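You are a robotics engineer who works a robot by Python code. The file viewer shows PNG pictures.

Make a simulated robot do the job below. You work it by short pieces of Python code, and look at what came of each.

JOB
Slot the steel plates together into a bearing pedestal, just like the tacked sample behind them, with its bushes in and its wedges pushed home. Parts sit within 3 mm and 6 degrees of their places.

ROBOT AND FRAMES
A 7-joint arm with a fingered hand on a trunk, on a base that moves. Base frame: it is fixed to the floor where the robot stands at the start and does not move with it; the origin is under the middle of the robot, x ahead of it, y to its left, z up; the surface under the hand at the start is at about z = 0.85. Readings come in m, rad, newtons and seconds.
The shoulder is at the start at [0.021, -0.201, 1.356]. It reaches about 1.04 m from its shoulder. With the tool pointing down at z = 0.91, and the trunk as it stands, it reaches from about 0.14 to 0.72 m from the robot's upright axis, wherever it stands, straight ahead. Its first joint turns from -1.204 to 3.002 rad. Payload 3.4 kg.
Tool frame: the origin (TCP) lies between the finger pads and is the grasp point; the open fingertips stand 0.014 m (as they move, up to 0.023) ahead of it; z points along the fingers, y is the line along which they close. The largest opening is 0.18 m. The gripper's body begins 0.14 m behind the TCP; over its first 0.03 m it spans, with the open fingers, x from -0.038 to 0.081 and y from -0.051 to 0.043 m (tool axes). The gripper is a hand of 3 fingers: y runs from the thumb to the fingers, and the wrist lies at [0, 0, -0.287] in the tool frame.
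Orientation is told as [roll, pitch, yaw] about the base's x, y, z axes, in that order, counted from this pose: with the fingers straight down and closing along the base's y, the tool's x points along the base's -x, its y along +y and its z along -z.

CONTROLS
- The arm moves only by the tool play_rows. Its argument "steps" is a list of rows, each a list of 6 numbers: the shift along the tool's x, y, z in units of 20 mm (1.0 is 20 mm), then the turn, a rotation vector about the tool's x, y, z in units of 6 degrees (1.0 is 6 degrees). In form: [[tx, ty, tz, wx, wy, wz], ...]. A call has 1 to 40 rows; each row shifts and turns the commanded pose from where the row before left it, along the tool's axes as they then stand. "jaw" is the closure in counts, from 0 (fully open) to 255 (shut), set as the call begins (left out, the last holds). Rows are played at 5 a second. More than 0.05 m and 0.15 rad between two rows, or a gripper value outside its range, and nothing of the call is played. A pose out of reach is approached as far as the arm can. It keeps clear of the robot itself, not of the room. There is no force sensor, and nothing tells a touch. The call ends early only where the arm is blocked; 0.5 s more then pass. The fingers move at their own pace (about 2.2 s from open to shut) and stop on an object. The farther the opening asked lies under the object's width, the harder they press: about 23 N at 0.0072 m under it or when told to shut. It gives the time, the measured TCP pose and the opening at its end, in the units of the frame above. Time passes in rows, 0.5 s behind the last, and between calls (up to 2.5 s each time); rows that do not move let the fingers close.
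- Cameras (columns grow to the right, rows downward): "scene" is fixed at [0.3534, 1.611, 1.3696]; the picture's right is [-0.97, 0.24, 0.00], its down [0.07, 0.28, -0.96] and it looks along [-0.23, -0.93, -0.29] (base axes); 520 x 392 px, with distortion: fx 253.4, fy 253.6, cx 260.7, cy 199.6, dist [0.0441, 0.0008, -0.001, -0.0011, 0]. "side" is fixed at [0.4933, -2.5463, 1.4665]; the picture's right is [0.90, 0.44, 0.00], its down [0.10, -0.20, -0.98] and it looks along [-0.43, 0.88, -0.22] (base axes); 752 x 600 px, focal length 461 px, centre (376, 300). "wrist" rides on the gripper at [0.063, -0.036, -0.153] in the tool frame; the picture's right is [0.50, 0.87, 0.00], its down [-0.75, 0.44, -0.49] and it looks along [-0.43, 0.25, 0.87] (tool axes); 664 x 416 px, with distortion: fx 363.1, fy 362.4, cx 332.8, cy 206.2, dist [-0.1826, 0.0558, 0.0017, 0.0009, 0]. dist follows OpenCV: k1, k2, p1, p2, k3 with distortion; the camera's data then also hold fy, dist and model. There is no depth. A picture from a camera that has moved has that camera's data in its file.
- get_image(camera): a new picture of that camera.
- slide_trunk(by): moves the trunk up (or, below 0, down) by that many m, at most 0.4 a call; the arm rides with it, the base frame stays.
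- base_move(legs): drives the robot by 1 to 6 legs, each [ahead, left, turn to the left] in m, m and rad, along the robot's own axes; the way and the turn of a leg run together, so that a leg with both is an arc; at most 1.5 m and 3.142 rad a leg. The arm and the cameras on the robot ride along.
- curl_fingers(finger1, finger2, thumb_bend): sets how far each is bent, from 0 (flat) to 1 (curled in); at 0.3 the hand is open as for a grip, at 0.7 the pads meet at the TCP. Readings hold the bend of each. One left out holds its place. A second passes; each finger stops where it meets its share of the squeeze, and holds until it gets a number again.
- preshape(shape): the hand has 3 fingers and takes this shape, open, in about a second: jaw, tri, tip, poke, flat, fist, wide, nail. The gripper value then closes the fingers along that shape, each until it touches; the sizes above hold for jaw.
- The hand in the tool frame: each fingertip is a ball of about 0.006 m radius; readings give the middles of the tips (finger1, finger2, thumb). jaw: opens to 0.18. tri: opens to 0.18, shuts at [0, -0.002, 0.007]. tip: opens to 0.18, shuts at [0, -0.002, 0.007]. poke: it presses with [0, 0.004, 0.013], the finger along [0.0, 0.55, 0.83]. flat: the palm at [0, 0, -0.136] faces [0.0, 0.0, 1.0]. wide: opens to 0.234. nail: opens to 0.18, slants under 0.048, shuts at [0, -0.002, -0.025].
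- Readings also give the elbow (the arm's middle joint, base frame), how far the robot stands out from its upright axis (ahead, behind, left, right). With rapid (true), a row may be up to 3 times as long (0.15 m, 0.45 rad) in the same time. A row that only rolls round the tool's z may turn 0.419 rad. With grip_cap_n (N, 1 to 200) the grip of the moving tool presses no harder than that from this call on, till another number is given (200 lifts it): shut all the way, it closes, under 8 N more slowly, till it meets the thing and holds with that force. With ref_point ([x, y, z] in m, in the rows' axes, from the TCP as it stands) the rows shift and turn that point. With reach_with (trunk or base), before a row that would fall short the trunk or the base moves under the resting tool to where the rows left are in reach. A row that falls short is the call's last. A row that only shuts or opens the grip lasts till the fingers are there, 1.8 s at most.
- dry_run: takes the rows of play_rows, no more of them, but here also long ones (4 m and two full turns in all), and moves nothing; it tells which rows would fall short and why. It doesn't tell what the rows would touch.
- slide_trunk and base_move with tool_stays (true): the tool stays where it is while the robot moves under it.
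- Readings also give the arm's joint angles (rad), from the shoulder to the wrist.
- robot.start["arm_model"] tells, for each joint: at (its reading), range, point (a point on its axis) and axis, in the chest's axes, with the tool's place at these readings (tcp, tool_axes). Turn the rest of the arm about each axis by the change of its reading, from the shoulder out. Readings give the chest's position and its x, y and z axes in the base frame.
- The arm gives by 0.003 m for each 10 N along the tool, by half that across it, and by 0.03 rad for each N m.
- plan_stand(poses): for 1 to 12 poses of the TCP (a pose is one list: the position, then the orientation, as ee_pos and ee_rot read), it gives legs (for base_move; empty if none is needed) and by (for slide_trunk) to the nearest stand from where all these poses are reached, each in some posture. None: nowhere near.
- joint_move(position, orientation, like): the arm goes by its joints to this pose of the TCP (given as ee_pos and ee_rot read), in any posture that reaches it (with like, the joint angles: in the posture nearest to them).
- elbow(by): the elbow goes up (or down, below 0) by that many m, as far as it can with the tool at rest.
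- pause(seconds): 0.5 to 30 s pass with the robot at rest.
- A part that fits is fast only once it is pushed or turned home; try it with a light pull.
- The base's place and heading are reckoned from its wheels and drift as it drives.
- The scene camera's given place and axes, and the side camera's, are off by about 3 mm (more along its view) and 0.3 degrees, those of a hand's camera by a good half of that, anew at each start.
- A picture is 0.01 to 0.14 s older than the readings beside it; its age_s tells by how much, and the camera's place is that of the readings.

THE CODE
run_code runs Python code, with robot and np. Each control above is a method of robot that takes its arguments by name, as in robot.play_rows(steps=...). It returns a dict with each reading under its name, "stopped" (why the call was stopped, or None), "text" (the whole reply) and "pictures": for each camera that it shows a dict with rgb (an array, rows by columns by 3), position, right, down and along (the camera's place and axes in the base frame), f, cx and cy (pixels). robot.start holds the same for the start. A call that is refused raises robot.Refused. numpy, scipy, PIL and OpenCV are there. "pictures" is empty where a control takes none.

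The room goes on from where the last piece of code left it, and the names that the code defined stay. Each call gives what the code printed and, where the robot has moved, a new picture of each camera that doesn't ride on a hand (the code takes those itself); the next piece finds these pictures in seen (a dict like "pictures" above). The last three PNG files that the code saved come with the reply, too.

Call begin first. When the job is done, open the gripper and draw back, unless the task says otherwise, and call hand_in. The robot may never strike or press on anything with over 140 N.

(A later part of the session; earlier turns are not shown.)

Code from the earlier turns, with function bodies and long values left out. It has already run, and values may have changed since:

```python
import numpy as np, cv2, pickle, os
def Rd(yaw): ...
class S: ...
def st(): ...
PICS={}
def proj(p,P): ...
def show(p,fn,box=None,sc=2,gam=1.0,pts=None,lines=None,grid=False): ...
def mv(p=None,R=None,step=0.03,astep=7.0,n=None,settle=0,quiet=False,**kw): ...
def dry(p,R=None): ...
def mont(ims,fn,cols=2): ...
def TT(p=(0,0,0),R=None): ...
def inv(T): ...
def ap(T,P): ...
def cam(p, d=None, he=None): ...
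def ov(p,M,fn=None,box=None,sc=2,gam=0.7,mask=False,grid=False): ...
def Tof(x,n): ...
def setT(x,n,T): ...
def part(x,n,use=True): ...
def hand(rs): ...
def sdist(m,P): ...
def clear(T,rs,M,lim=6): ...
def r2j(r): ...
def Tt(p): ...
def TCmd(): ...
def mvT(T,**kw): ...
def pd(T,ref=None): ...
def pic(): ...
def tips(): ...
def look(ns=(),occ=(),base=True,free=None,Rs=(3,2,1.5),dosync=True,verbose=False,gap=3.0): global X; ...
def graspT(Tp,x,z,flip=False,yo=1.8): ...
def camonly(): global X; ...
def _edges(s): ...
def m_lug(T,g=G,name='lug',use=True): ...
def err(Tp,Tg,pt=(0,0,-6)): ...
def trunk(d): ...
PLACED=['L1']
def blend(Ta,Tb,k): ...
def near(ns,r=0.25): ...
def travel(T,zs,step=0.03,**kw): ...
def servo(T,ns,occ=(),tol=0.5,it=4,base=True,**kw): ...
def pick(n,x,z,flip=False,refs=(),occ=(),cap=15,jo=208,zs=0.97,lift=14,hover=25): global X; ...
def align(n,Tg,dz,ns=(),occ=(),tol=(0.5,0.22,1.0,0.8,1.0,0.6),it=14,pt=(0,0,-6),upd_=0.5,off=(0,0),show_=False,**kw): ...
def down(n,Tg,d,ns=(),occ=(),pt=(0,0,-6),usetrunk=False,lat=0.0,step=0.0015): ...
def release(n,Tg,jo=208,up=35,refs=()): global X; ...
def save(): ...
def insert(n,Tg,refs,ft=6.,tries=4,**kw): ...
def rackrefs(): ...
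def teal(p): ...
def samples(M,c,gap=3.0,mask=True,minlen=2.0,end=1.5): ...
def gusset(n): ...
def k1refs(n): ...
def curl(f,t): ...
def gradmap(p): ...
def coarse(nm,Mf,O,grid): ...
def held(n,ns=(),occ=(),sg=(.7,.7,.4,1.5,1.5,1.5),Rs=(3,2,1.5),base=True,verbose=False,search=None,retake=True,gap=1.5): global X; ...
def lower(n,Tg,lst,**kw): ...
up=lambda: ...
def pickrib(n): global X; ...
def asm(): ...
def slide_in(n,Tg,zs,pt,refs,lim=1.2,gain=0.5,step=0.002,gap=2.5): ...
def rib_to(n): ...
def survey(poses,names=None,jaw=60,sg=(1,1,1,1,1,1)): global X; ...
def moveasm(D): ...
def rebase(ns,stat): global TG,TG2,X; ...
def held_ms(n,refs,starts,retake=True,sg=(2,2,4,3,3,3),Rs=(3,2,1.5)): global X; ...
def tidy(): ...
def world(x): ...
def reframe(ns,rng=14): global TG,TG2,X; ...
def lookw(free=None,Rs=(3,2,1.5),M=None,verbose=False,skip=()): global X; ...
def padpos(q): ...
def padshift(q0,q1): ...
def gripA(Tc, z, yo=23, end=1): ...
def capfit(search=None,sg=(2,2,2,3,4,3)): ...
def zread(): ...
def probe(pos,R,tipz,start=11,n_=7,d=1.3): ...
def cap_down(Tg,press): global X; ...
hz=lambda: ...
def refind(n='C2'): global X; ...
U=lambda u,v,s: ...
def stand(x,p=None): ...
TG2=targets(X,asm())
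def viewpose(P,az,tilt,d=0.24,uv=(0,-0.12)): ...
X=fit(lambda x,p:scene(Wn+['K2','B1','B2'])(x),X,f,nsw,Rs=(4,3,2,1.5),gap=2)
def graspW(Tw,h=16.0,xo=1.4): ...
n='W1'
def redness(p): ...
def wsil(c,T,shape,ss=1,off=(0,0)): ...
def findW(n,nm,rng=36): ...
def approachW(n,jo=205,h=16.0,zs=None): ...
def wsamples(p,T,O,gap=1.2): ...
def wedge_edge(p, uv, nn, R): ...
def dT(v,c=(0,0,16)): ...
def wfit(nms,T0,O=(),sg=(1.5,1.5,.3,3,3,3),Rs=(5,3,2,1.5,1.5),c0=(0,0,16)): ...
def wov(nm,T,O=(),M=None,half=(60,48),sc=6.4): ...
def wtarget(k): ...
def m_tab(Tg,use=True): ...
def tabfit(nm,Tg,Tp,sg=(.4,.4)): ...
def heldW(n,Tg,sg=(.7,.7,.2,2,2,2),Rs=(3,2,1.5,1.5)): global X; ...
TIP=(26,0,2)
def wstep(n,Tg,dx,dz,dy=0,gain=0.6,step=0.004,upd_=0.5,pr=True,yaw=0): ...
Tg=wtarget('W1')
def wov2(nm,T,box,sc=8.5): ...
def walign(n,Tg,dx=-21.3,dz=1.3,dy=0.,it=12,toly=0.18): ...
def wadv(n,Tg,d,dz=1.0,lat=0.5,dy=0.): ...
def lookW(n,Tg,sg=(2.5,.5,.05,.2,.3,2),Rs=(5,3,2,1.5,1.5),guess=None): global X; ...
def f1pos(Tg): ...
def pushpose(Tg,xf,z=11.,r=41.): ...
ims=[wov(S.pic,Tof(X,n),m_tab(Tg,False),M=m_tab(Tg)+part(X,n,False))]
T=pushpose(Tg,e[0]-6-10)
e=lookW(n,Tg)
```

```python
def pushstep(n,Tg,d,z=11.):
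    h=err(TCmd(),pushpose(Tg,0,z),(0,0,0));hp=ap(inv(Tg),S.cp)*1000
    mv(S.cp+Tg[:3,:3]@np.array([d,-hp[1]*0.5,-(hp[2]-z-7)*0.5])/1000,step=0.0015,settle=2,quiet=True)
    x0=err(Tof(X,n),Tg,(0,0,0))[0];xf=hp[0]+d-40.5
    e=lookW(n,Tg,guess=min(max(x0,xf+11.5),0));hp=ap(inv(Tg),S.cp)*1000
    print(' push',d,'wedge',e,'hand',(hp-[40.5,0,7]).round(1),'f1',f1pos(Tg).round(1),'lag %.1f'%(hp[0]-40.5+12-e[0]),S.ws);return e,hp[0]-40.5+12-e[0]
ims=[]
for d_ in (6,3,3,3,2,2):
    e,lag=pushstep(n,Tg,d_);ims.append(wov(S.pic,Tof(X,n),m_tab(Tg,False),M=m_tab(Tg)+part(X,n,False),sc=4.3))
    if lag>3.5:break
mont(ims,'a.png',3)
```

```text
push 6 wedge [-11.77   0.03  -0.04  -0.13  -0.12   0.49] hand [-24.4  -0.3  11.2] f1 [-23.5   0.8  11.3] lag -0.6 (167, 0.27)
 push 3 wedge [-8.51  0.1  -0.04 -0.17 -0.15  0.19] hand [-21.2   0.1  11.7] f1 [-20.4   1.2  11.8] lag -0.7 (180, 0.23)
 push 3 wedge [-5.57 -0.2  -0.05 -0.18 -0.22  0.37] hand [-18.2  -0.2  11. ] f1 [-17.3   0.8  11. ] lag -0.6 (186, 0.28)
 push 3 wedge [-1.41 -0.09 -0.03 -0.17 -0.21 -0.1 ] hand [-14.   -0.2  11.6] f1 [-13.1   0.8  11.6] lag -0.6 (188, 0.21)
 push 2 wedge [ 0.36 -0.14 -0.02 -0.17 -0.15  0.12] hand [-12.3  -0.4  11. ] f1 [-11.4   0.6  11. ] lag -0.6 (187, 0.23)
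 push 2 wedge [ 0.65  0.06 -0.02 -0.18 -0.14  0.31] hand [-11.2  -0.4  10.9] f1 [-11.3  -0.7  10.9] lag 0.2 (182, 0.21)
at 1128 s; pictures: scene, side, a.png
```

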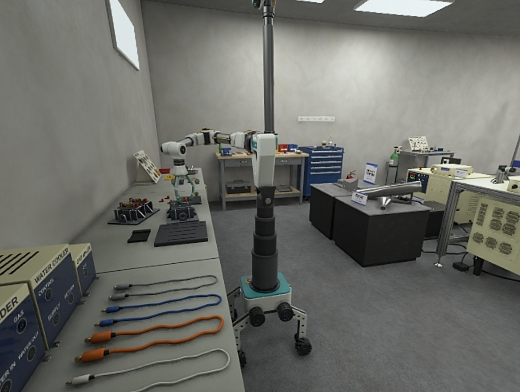

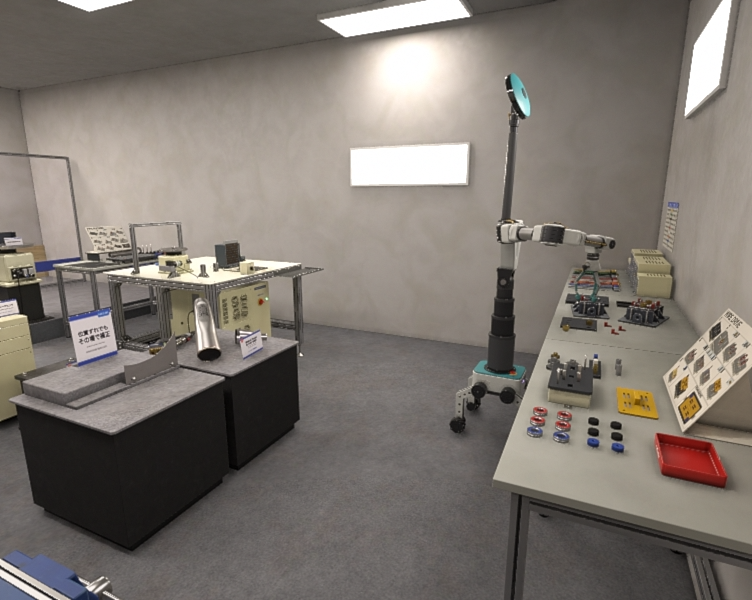

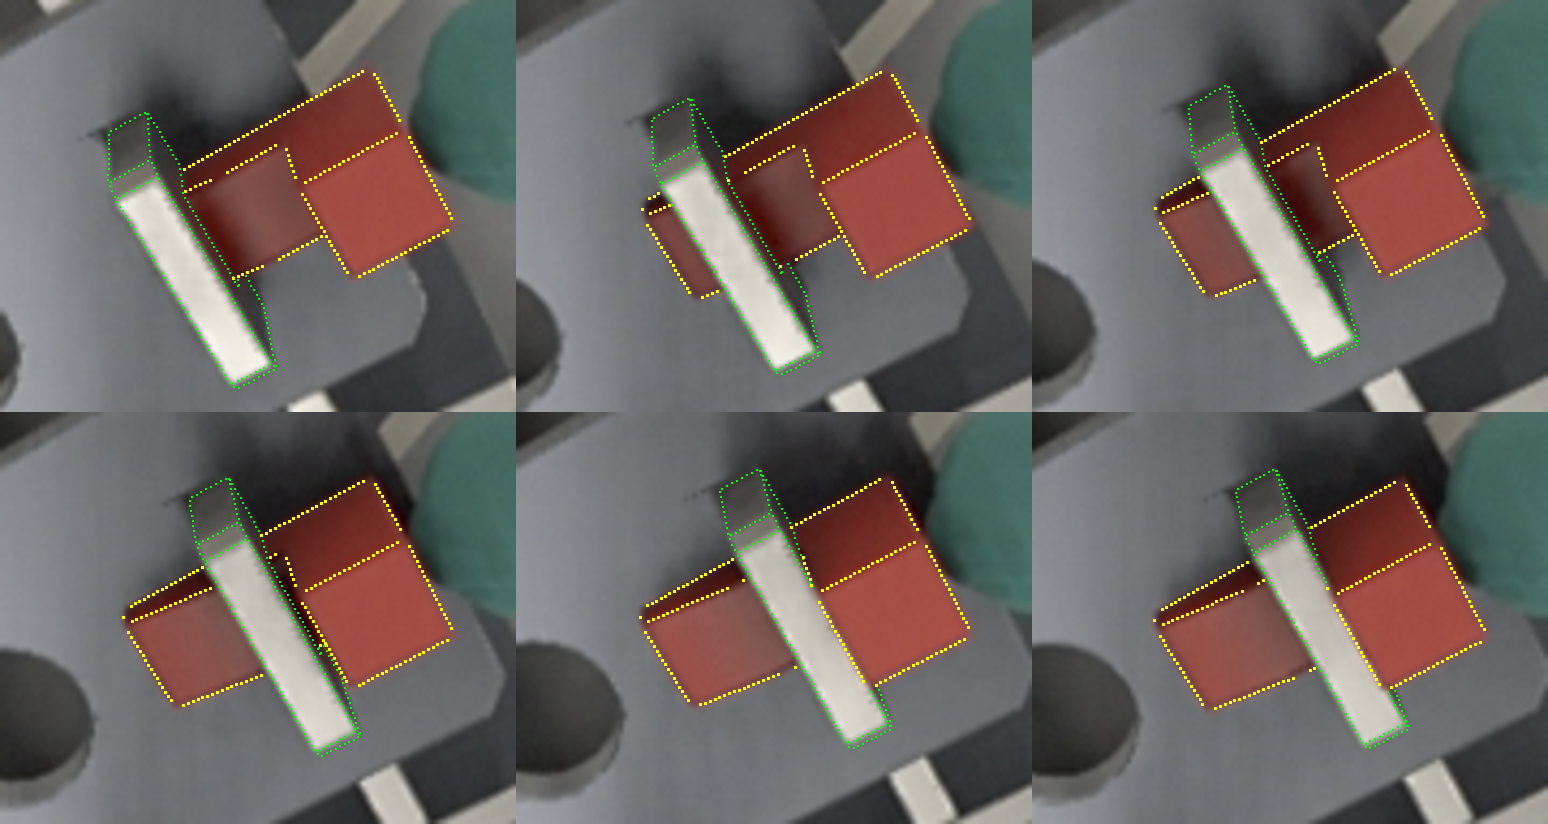

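```python
e,lag=pushstep(n,Tg,1.5);print(S.dev)
def backoff(n,Tg):
    mv(S.cp-Tg[:3,0]*0.008,step=0.003,settle=1,quiet=True)
    e=lookW(n,Tg);print('home',n,e,S.ws,'tab',tabfit(S.pic,Tg,Tof(X,n)))
    mv(S.cp+[0,0,0.035],step=0.008,settle=1,quiet=True)
    if n not in PLACED:PLACED.append(n)
    save()
backoff(n,Tg)
n='W2'
approachW(n,zs=1.0)
ov(S.pic,world(X),'a.png',box=(200,60,470,270),sc=4,mask=True);st()
```

```text
push 1.5 wedge [ 0.67 -0.19 -0.03 -0.17 -0.22  0.24] hand [-10.7   0.3  10.5] f1 [-10.7   0.1  10.2] lag 0.7 (182, 0.22)
[ 0.61  0.9   0.44  0.12 -0.39  0.05]
home W1 [ 0.6   0.06 -0.01 -0.14 -0.11  0.22] (207, 0.27) tab (array([-0.01, -0.  ]), [(96, 0.16)])
{'f1:K2': 3.8}
findW W2 [ 0.3  0.7 -1. ] 1083.0
W2x=565.41(0.17) W2y=-136.44(0.20) W2a=17.44(0.83) [(936, 0.26)]
findW W2 [-0.1 -0.5  1. ] 1359.0
W2x=565.02(0.17) W2y=-136.72(0.17) W2a=17.95(0.79) [(693, 0.35)]
0 [ 0.78  0.63  0.39 -0.13  0.05 -0.23] [(594, 0.24)]
1 [ 0.06 -0.9  -0.18 -0.13  0.03 -0.33] [(594, 0.25)]
2 [-0.34 -0.14  0.   -0.05  0.03  0.19] [(595, 0.28)]
[[20.7, 11.6, 7.2], [-20.3, 11.4, 6.8], [0.3, -24.2, 6.4]]
t 1141.8 p [ 0.5681 -0.1353  0.8716] rpy [-0.06  0.11 48.41] w 0.0342 stop None q [1.515, 1.072, -1.737, 1.353, -1.564, 1.332, 1.011]
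at 1142 s; pictures: scene, side, a.png
```

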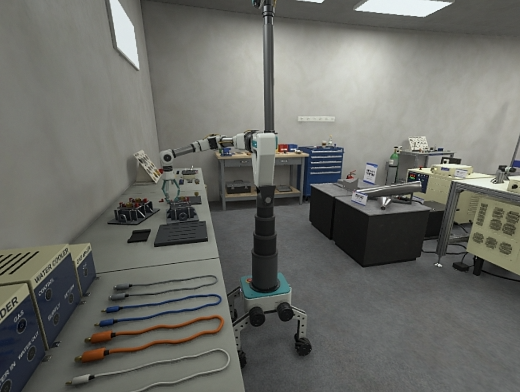

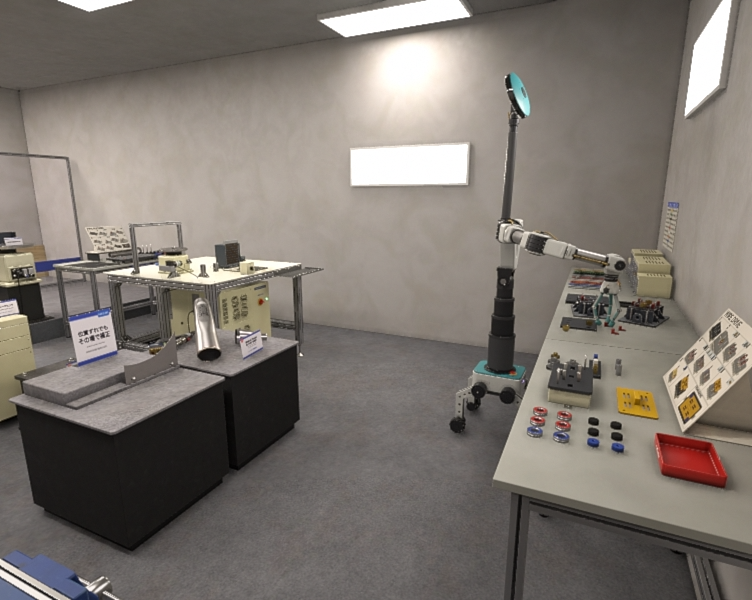

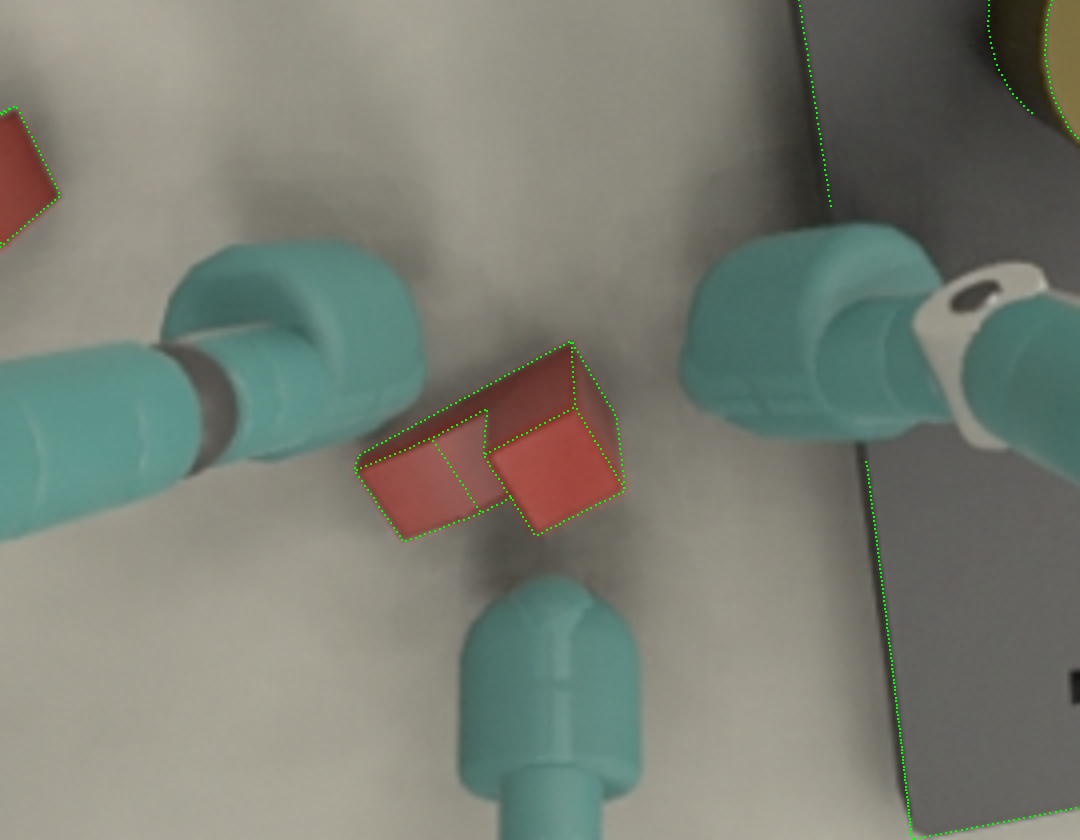

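```python
def gripW(n):
    T0=Tof(X,n)
    mv(jaw=255,grip_cap_n=7,settle=12,quiet=True);mv(settle=2,quiet=True);print(tips());c=lookw(skip=[n])
    Tp=wfit(c,T0,sg=(2,2,.15,3,3,4),Rs=(6,4,3,2,1.5,1.5));print('gripped',S.wv,S.ws);S.H=inv(Tt(c))@Tp;ims=[wov(c,Tp)];v=S.wv
    if np.abs(v[3:5]).max()>6 or S.ws[1]>0.4 or S.ws[0]<80: mont(ims,'a.png');return False
    mv(S.cp+[0,0,0.025],step=0.004,settle=2,quiet=True);d=lookw(skip=[n])
    Tp=wfit(d,Tt(d)@S.H);print('lifted',S.wv,S.ws,tips());S.H=inv(Tt(d))@Tp;ims.append(wov(d,Tp));mont(ims,'a.png')
    return S.ws[1]<0.4 and S.ws[0]>80 and np.abs(S.wv).max()<2
def bringW(n,Tg):
    T=Tg@TT((-0.024,0,0.025))@inv(S.H)
    travel(T,1.0)
    e=wstep(n,Tg,-24,25);assert S.ws[1]<0.4 and S.ws[0]>70
    e=wstep(n,Tg,-24,8);e=wstep(n,Tg,-23,3)
    return walign(n,Tg,dy=float(np.clip(S.tab[1],-.3,.3))*0.7)
if gripW(n):
    Tg=wtarget('W2');print(pd(Tg,TG2['W2']))
    ok=bringW(n,Tg)
    wov(S.pic,Tof(X,n),m_tab(Tg,False),M=m_tab(Tg)+part(X,n,False),half=(80,60),sc=6).save('b.png')
```

```text
[[9.0, 6.1, 7.3], [-9.3, 4.9, 7.6], [0.3, -12.4, 7.4]]
gripped [ 0.72  0.36 -0.03 -0.65 -0.15 -3.5 ] (120, 0.27)
lifted [ 0.23  0.2  -0.06 -1.07  2.85 -1.16] (120, 0.2) [[9.1, 5.6, 6.3], [-9.3, 4.9, 7.6], [0.3, -12.4, 7.4]]
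at 1148 s; pictures: scene, side, a.png
```

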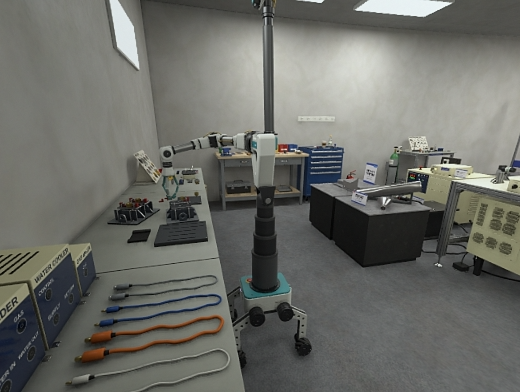

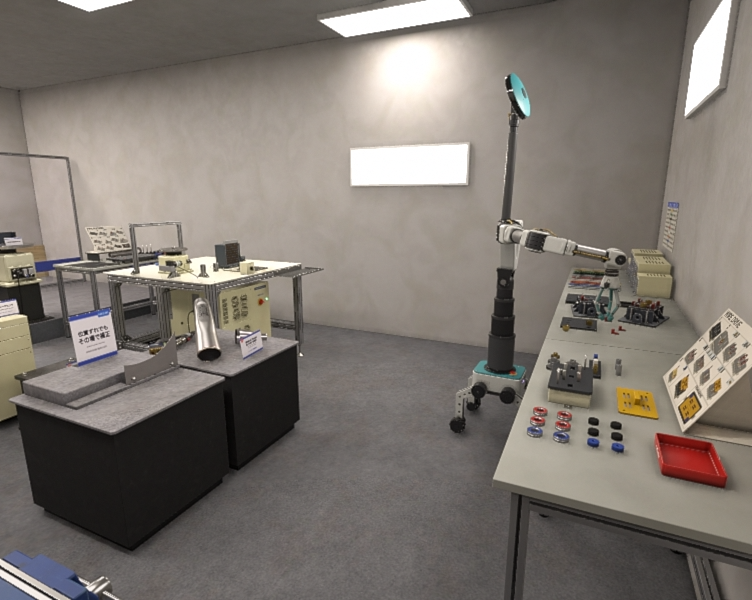

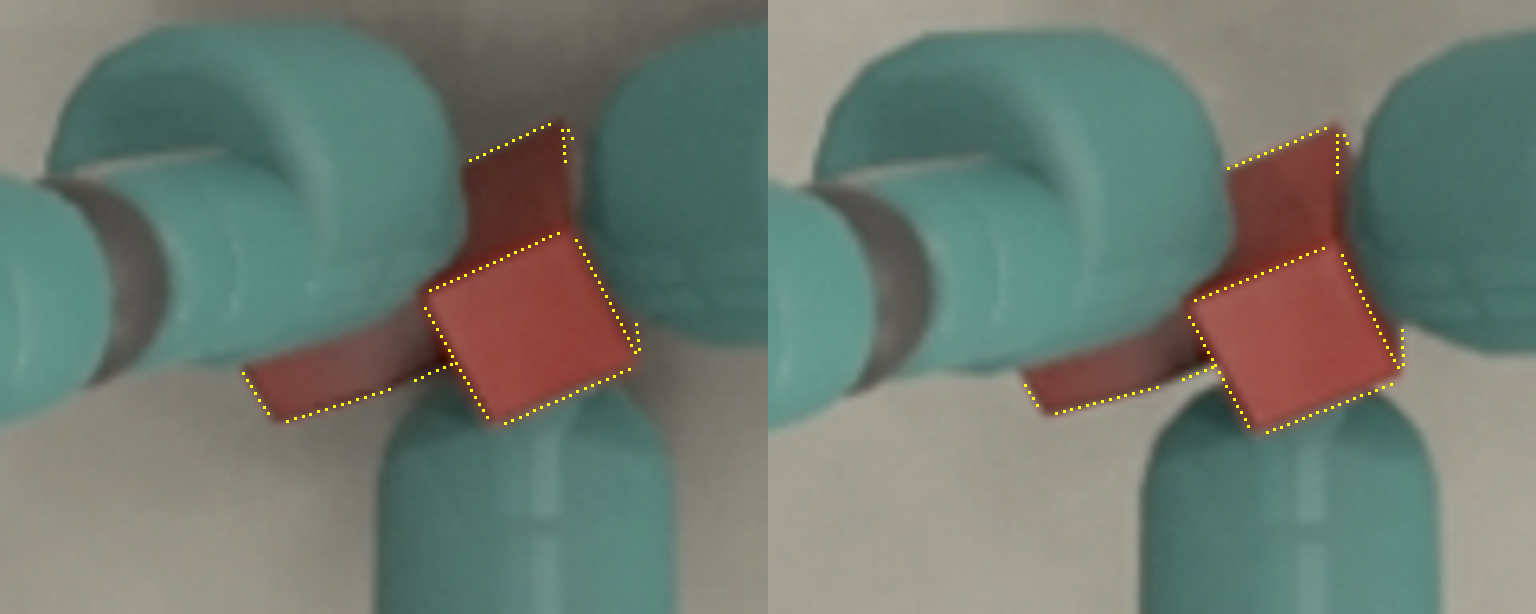

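```python
mv(S.cp+[0,0,0.005],step=0.004,settle=8,quiet=True);d=lookw(skip=[n])
Tp=wfit(d,Tt(d)@S.H);print('again',S.wv,S.ws,tips());S.H=inv(Tt(d))@Tp
if np.abs(S.wv).max()<1.2:
    Tg=wtarget('W2');print(pd(Tg,TG2['W2']))
    ok=bringW(n,Tg)
    wov(S.pic,Tof(X,n),m_tab(Tg,False),M=m_tab(Tg)+part(X,n,False),half=(80,60),sc=6).save('b.png');st()
```

```text
again [-0.24 -0.15 -0.07  0.13 -1.36  0.46] (129, 0.2) [[10.5, 5.8, 7.4], [-9.3, 4.9, 7.6], [0.3, -12.4, 7.4]]
at 1150 s; pictures: scene, side
```

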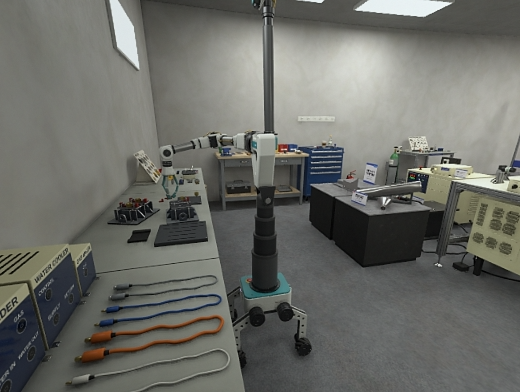

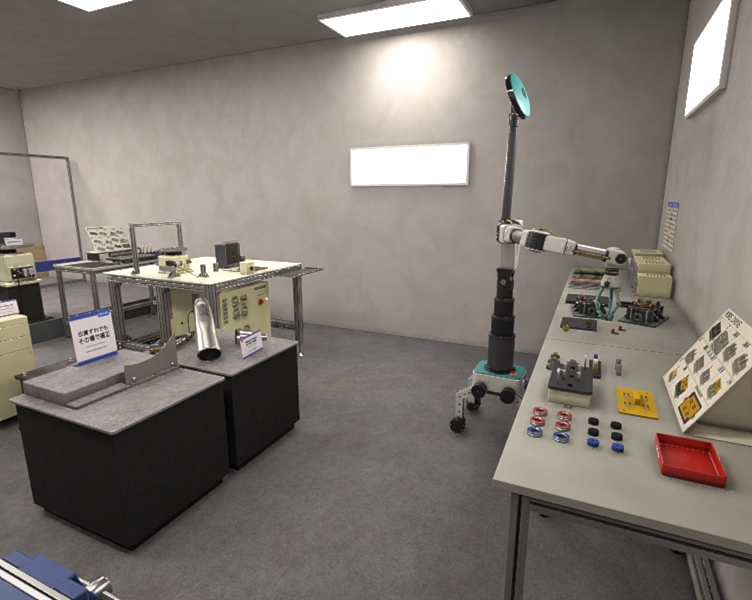

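```python
H0=S.H.copy();ims=[]
for i in range(4):
    mv(settle=6,quiet=True);d=lookw(skip=[n])
    Tp=wfit(d,Tt(d)@H0);print(S.wv,S.ws,tips(),S.r['bend']);ims.append(wov(d,Tp))
S.H=inv(Tt(d))@Tp
mont(ims,'a.png')
```

```text
[ 0.    0.03 -0.07 -0.   -0.07  0.01] (129, 0.21) [[10.5, 5.8, 7.4], [-9.3, 4.9, 7.6], [0.3, -12.4, 7.4]] [0.68, 0.68, 0.67]
[-0.01  0.02 -0.07 -0.01 -0.08  0.02] (129, 0.25) [[10.5, 5.8, 7.4], [-9.3, 4.9, 7.6], [0.3, -12.4, 7.4]] [0.68, 0.68, 0.67]
[-0.    0.   -0.08  0.05 -0.07  0.05] (129, 0.27) [[10.5, 5.8, 7.4], [-9.3, 4.9, 7.6], [0.3, -12.4, 7.4]] [0.68, 0.68, 0.67]
[-0.02  0.   -0.08  0.04 -0.13  0.01] (129, 0.27) [[10.5, 5.8, 7.4], [-9.3, 4.9, 7.6], [0.3, -12.4, 7.4]] [0.68, 0.68, 0.67]
at 1156 s; pictures: scene, side, a.png
```

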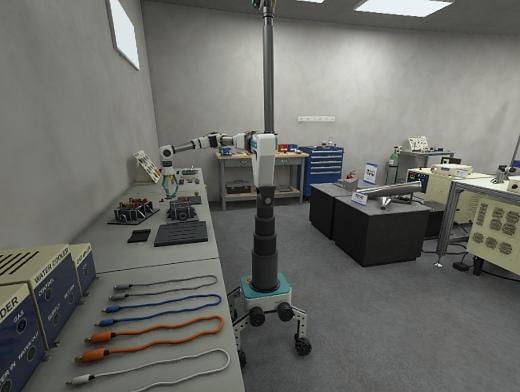

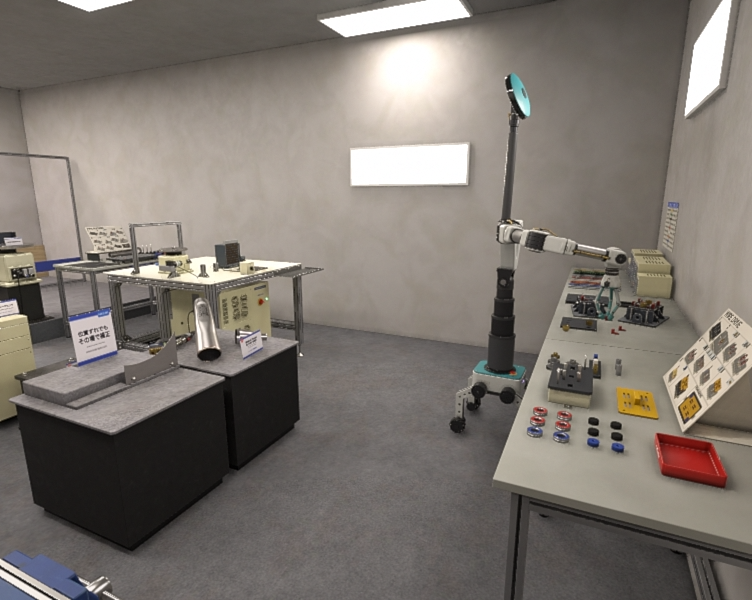

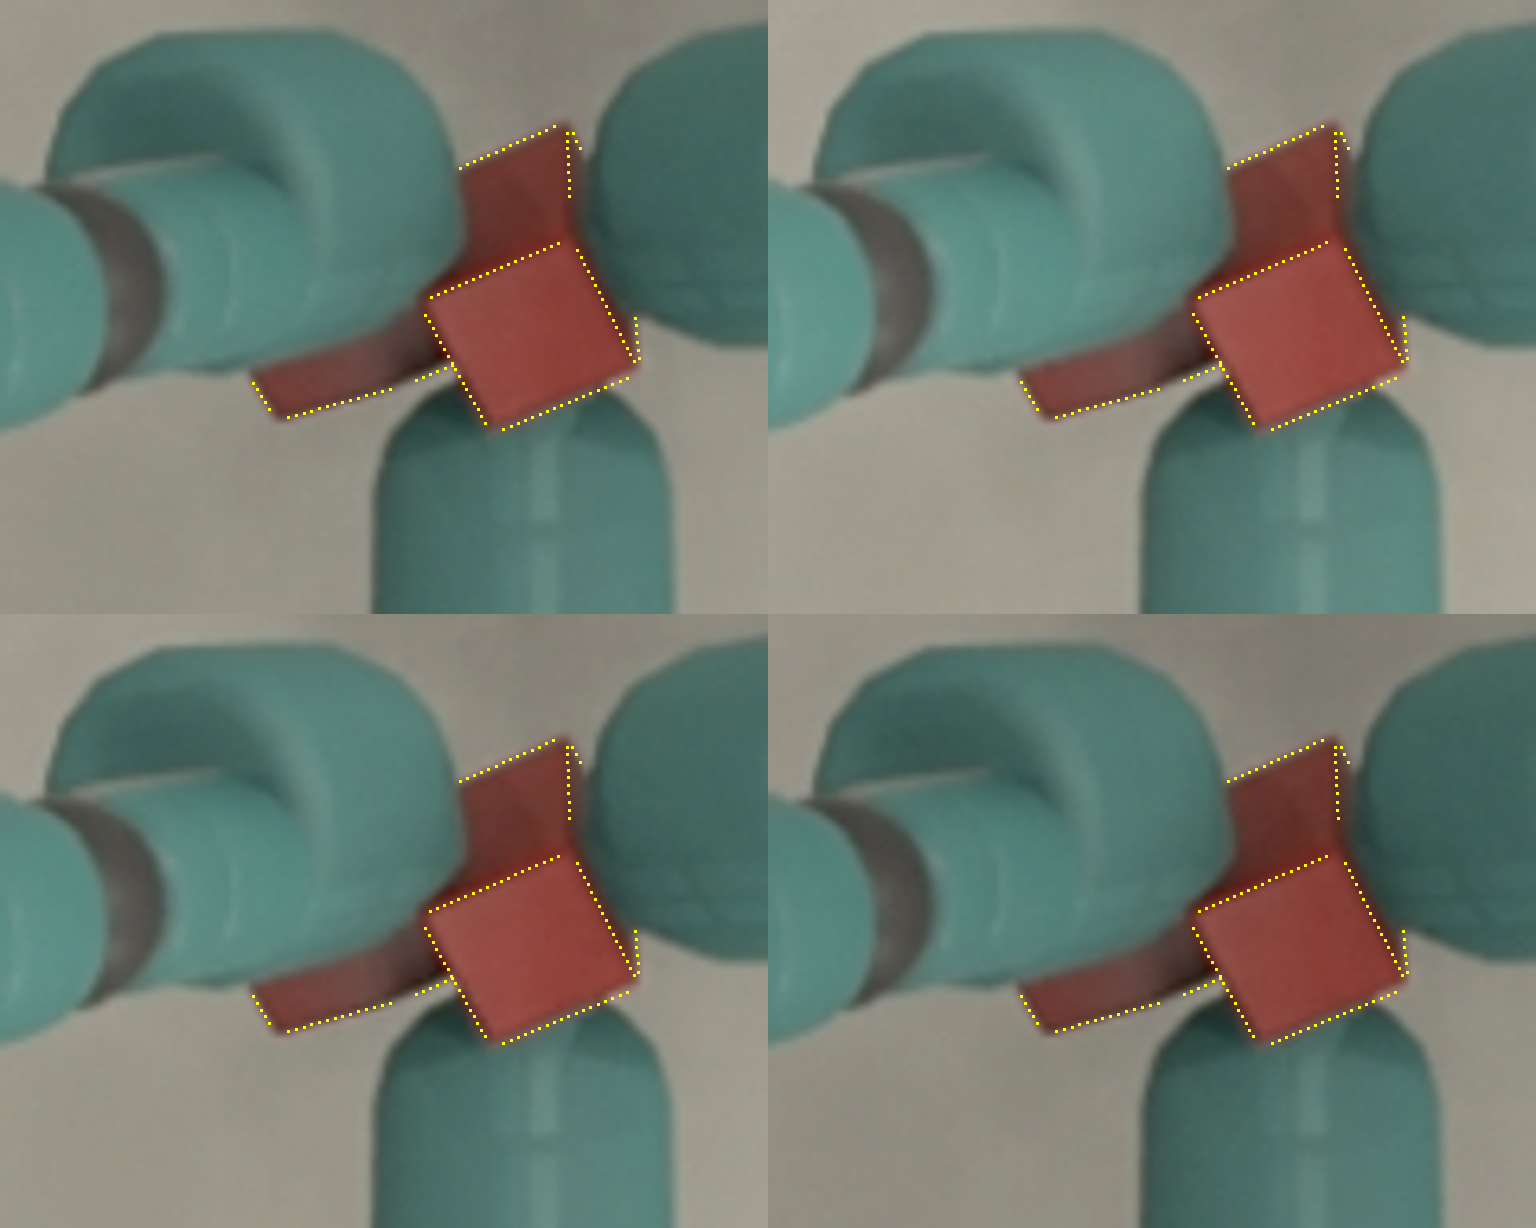

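```python
heldW.__defaults__=((.7,.7,.08,2,2,2),(3,2,1.5,1.5))
Tg=wtarget('W2');print(pd(Tg,TG2['W2']))
ok=bringW(n,Tg)
wov(S.pic,Tof(X,n),m_tab(Tg,False),M=m_tab(Tg)+part(X,n,False),half=(80,60),sc=6).save('b.png');st()
```

```text
[-0.08 -0.04  0.    0.    0.   -0.01]
 tip [-22.61  -0.72  24.7    0.18   0.69   0.26] tab [-0.01  0.01] dH [-0.    0.   -0.01  0.19  0.21  0.29] (118, 0.34)
 tip [-25.36   0.93   7.52   0.31   0.05  -0.03] tab [0.03 0.11] dH [-0.09  0.04 -0.01  0.33 -0.12 -0.12] (119, 0.23)
 tip [-22.15   0.13   3.53   0.29  -0.71  -0.11] tab [0.07 0.1 ] dH [-0.05  0.01 -0.01  0.24 -0.41 -0.14] (118, 0.23)
 aligned 11 [-21.01   0.21   0.83  -1.14  -0.03  -0.03] tab [0.08 0.05] dH [ 0.2  -0.01 -0.   -0.75 -0.59 -0.42]
t 1176.6 p [0.412  0.1701 0.9481] rpy [ 1.09 -0.17 42.57] w 0.0118 stop None q [1.644, 0.756, -1.702, 2.011, -1.573, 1.457, 2.079]
at 1177 s; pictures: scene, side, b.png
```

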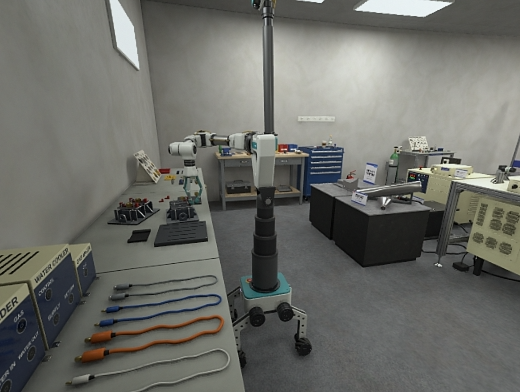

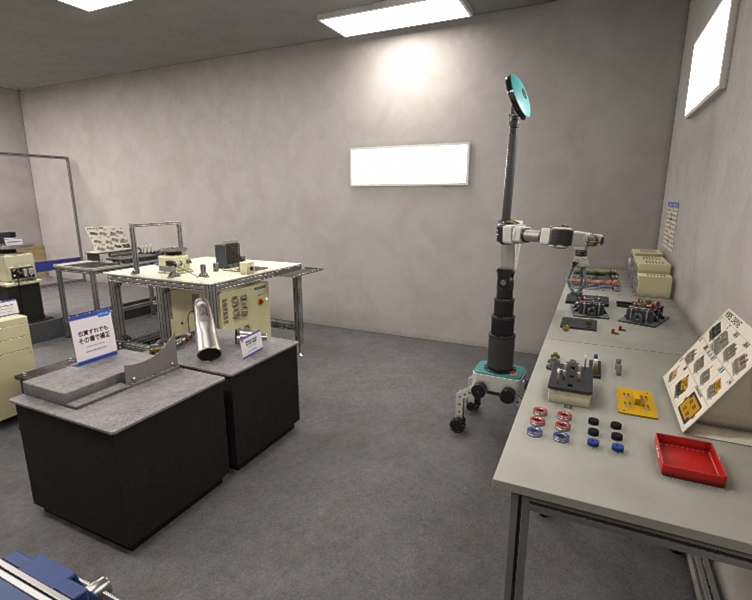

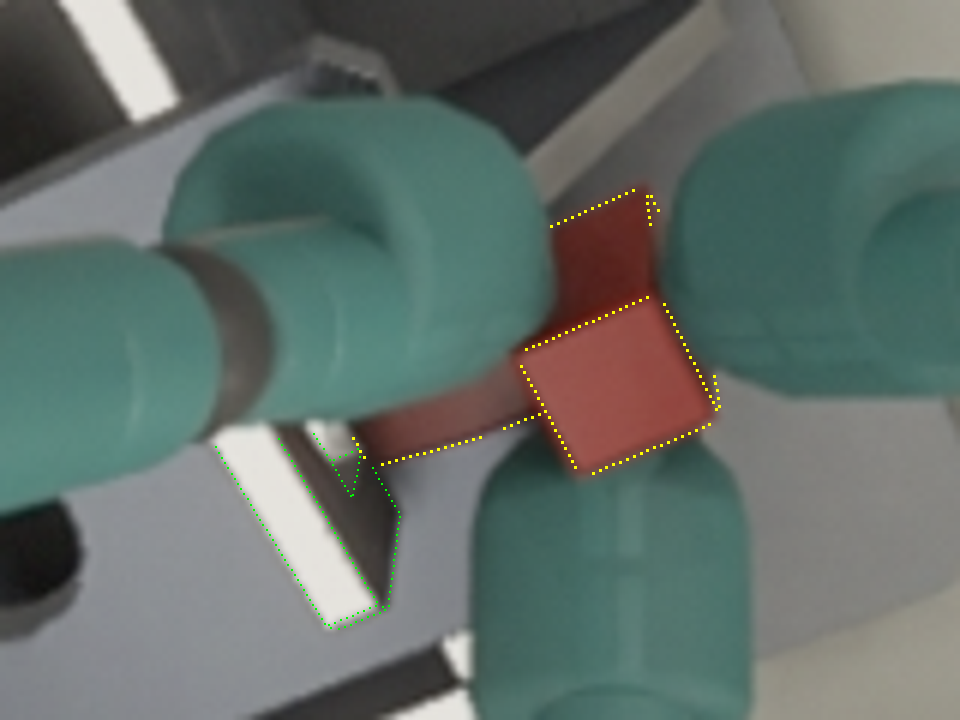

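```python
def slideW(n,Tg,goal=-13.3):
    ims=[];ok=False
    for i in range(7):
        e0=err(TCmd()@S.H,Tg,TIP)
        e=wadv(n,Tg,2.0 if i else 2.3,dz=1.0,lat=0.4,dy=0.05)
        ims.append(wov(S.pic,Tof(X,n),m_tab(Tg,False),M=m_tab(Tg)+part(X,n,False),sc=4.3))
        h=err(TCmd()@S.H,Tg,TIP)
        if e[0]>goal-0.9: ok=True;break
        if np.abs(S.dH[3:]).max()>3 or np.abs(S.dH[:2]).max()>0.9 or h[0]-e[0]>1.1: print('resists');break
    mont(ims,'a.png',3);return ok
ok=slideW(n,Tg);print(ok,tips())
```

```text
adv 2.3 [-19.08  -0.93   1.13  -1.37   0.91   0.42] hand [-18.98  -0.84   1.4 ] dH [ 0.03 -0.   -0.03 -0.7   0.54  0.18] (116, 0.2)
 adv 2.0 [-17.19   0.37  -0.43   0.03   1.56   1.42] hand [-17.07  -0.1    0.15] dH [ 0.18 -0.26 -0.05  0.75  1.17  1.22] (114, 0.26)
 adv 2.0 [-16.1    1.66   1.56   0.11   0.73   0.73] hand [-16.17   1.6    1.81] dH [ 0.18 -0.27 -0.05  0.61  0.45  0.39] (112, 0.24)
 adv 2.0 [-13.59  -0.78   0.03   0.16   1.37   0.25] hand [-13.57  -0.65   0.57] dH [ 0.26 -0.34 -0.06  0.8   1.07  0.03] (105, 0.31)
True [[10.1, 5.6, 7.1], [-9.5, 5.1, 6.8], [0.3, -12.4, 7.4]]
at 1180 s; pictures: scene, side, a.png
```

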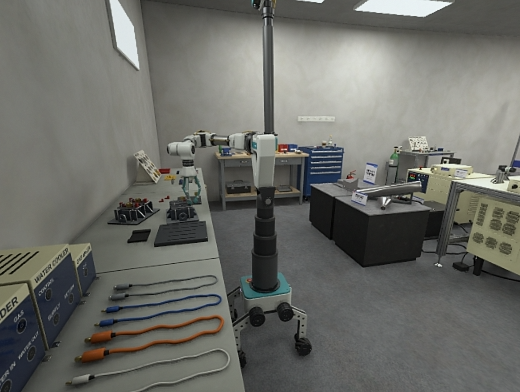

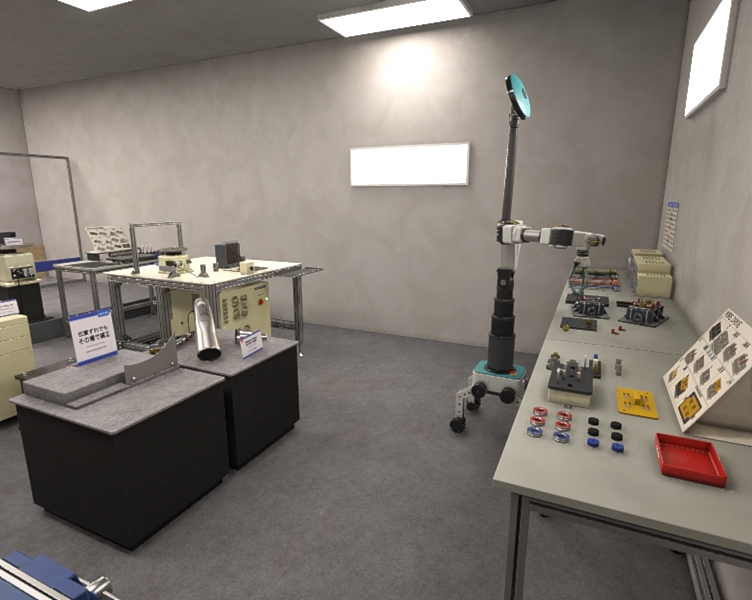

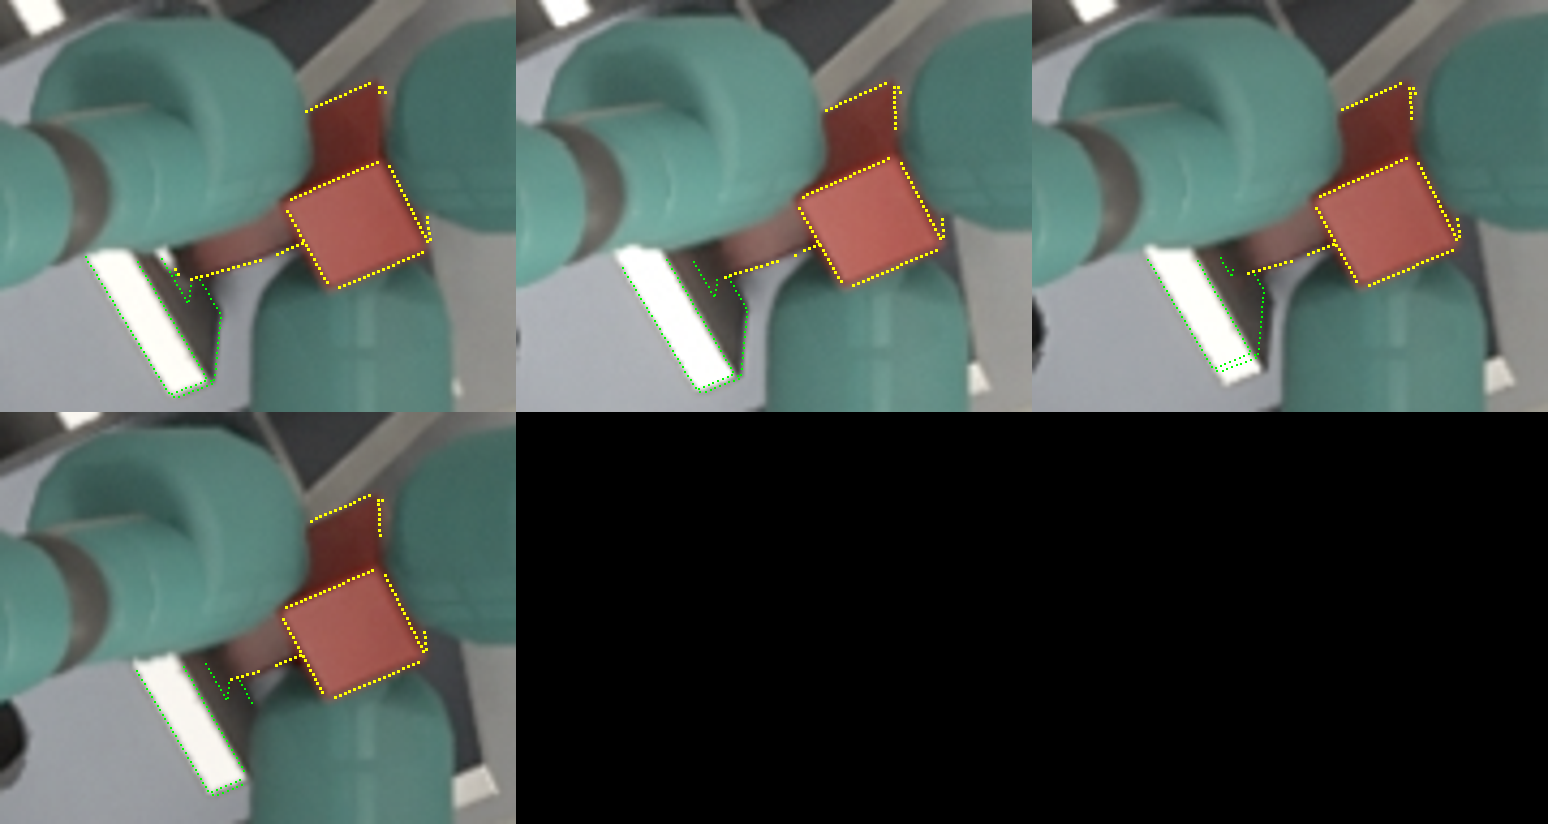

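```python
def homeW(n,Tg):
    W=lambda:wov(S.pic,Tof(X,n),m_tab(Tg,False),M=m_tab(Tg)+part(X,n,False),sc=4.3)
    mv(jaw=222,settle=3,quiet=True);mv(jaw=160,settle=4,quiet=True)
    e=lookW(n,Tg);print('released',e,S.ws);ims=[W()]
    if S.ws[1]>0.45 or S.ws[0]<120 or e[0]<-17 or abs(e[5])>5: mont(ims,'a.png',3);return False
    mvT(pushpose(Tg,e[0]-6-10),step=0.005,settle=3,quiet=True);e=lookW(n,Tg)
    lag=-4;done=False
    for i in range(10):
        d_=min(max(0.6-e[0]-(lag+0.6),1.5),6 if i==0 else 4)
        x0=e[0];e,lag=pushstep(n,Tg,d_)
        if i>0: ims.append(W())
        if e[0]>0.2 and lag>0.3: done=True;break
        if lag>2.0: print('stuck');break
    mont(ims[:1]+ims[1:][-5:],'a.png',3)
    if done: backoff(n,Tg)
    return done
print(homeW(n,Tg))
```

```text
released [-13.76  -1.37   0.03  -0.1    0.06   2.94] (188, 0.22)
 push 6 wedge [-11.06  -1.42  -0.06  -0.15  -0.19   3.56] hand [-23.8   0.1  10.6] f1 [-23.5   0.1  10.9] lag -0.7 (185, 0.3)
 push 4 wedge [-6.32 -0.71 -0.08 -0.17 -0.3   4.07] hand [-19.    0.1  11.5] f1 [-18.7   0.1  11.8] lag -0.7 (205, 0.26)
 push 4 wedge [-2.64 -0.65 -0.02 -0.13 -0.14  3.77] hand [-15.2   0.2  11.2] f1 [-14.9   0.3  11.4] lag -0.5 (205, 0.24)
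 push 3.1519489598398636 wedge [ 0.31 -0.06 -0.01 -0.12 -0.1   2.83] hand [-12.3   0.4  11. ] f1 [-12.    0.4  11.3] lag -0.6 (199, 0.25)
 push 1.5 wedge [ 0.38 -0.07 -0.01 -0.12 -0.09  2.81] hand [-11.1   0.2  10.9] f1 [-12.    1.1  10.7] lag 0.5 (198, 0.24)
home W2 [ 0.4  -0.03 -0.   -0.13 -0.04  2.92] (203, 0.2) tab (array([ 0.04, -0.03]), [(95, 0.19)])
True
at 1194 s; pictures: scene, side, a.png
```

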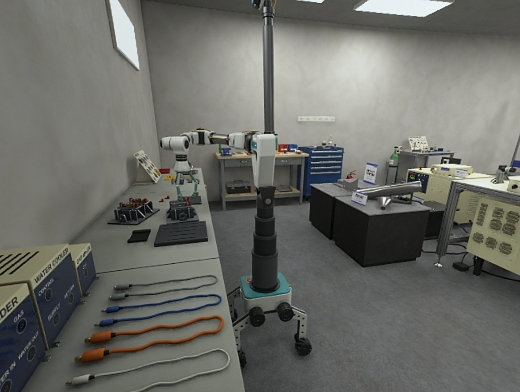

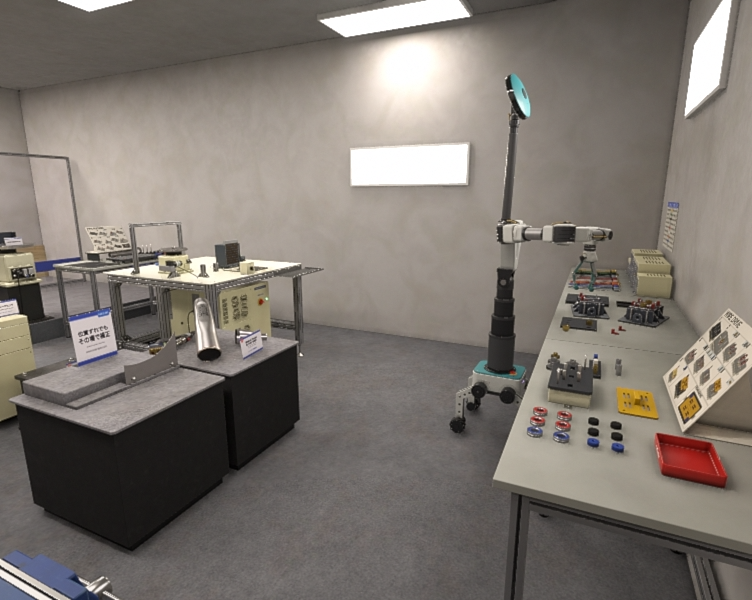

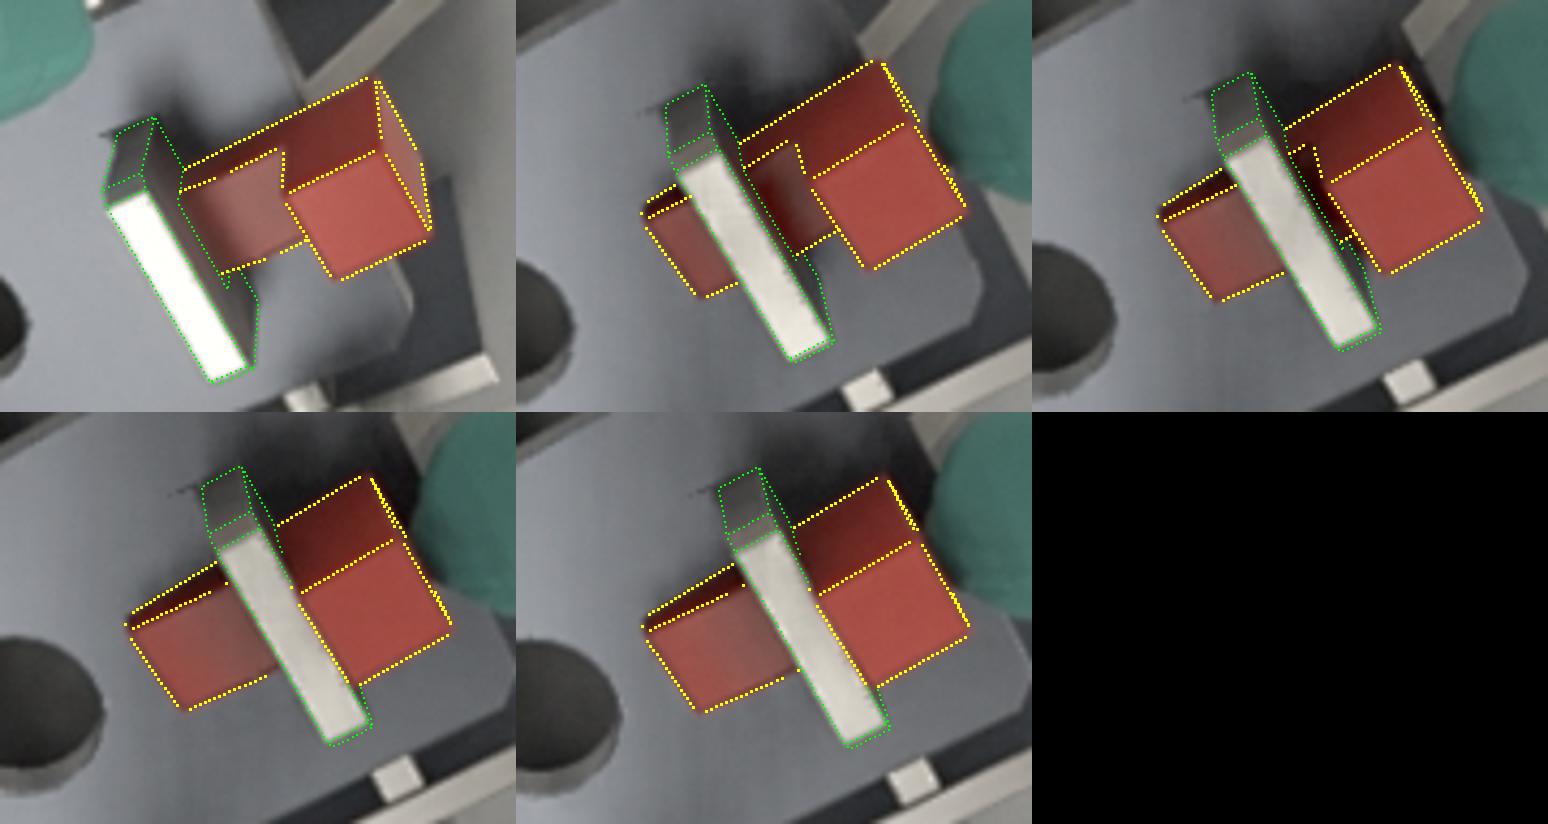

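```python
def squareW(n,Tg):
    e=err(Tof(X,n),Tg,(0,0,0));s_=np.sign(e[5])
    P=lambda xf,y:Tg@TT((0,y/1000,0))@pushpose(np.eye(4),xf)
    mvT(P(-18,2.0*s_),step=0.008,settle=3,quiet=True);lookW(n,Tg)
    mvT(P(-13.5,2.0*s_),step=0.002,settle=3,quiet=True);print(lookW(n,Tg),f1pos(Tg))
    for xf,y in[(-12,2.5),(-11,3.3),(-10.8,4.0)]:
        mvT(P(xf,y*s_),step=0.0015,settle=2,quiet=True);e=lookW(n,Tg);print(e,f1pos(Tg))
        if abs(e[5])<1.0:break
    backoff(n,Tg)
squareW(n,Tg)
n='W3'
T=graspW(Tof(X,n));print(dry(T[:3,3]+[0,0,0.05],T[:3,:3]))
approachW(n,zs=1.0)
ov(S.pic,world(X),'a.png',box=(200,60,470,270),sc=4,mask=True);st()
```

```text
[ 0.41  0.01  0.01 -0.12 -0.01  2.71] [-13.5166   2.0672   9.9892]
[ 0.39  0.5  -0.01 -0.18 -0.11  2.49] [-12.4047   2.3267  10.4009]
[ 0.62  0.57 -0.01 -0.19 -0.12  0.69] [-11.9584   3.3629   9.362 ]
home W2 [ 0.6   0.43 -0.01 -0.15 -0.1   0.78] (206, 0.22) tab (array([ 0.01, -0.06]), [(96, 0.2)])
every row is in reach
{}
findW W3 [0.3 0.3 2. ] 1125.0
W3x=626.07(0.20) W3y=-180.96(0.19) W3a=9.50(0.81) [(552, 0.24)]
findW W3 [-0.1 -0.1 -1. ] 1298.0
W3x=626.11(0.18) W3y=-180.86(0.18) W3a=8.70(0.77) [(484, 0.29)]
0 [-0.49  1.13 -0.39 -0.19  0.1  -0.13] [(369, 0.26)]
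1 [-0.09 -0.04 -0.16 -0.15  0.16 -0.19] [(363, 0.26)]
[[20.6, 11.4, 7.8], [-20.5, 12.1, 7.3], [0.1, -24.1, 6.2]]
t 1211.8 p [ 0.6275 -0.1812  0.8736] rpy [-0.17  0.   38.9 ] w 0.0353 stop None q [1.461, 0.955, -1.623, 1.025, -1.562, 1.386, 0.962]
at 1212 s; pictures: scene, side, a.png
```

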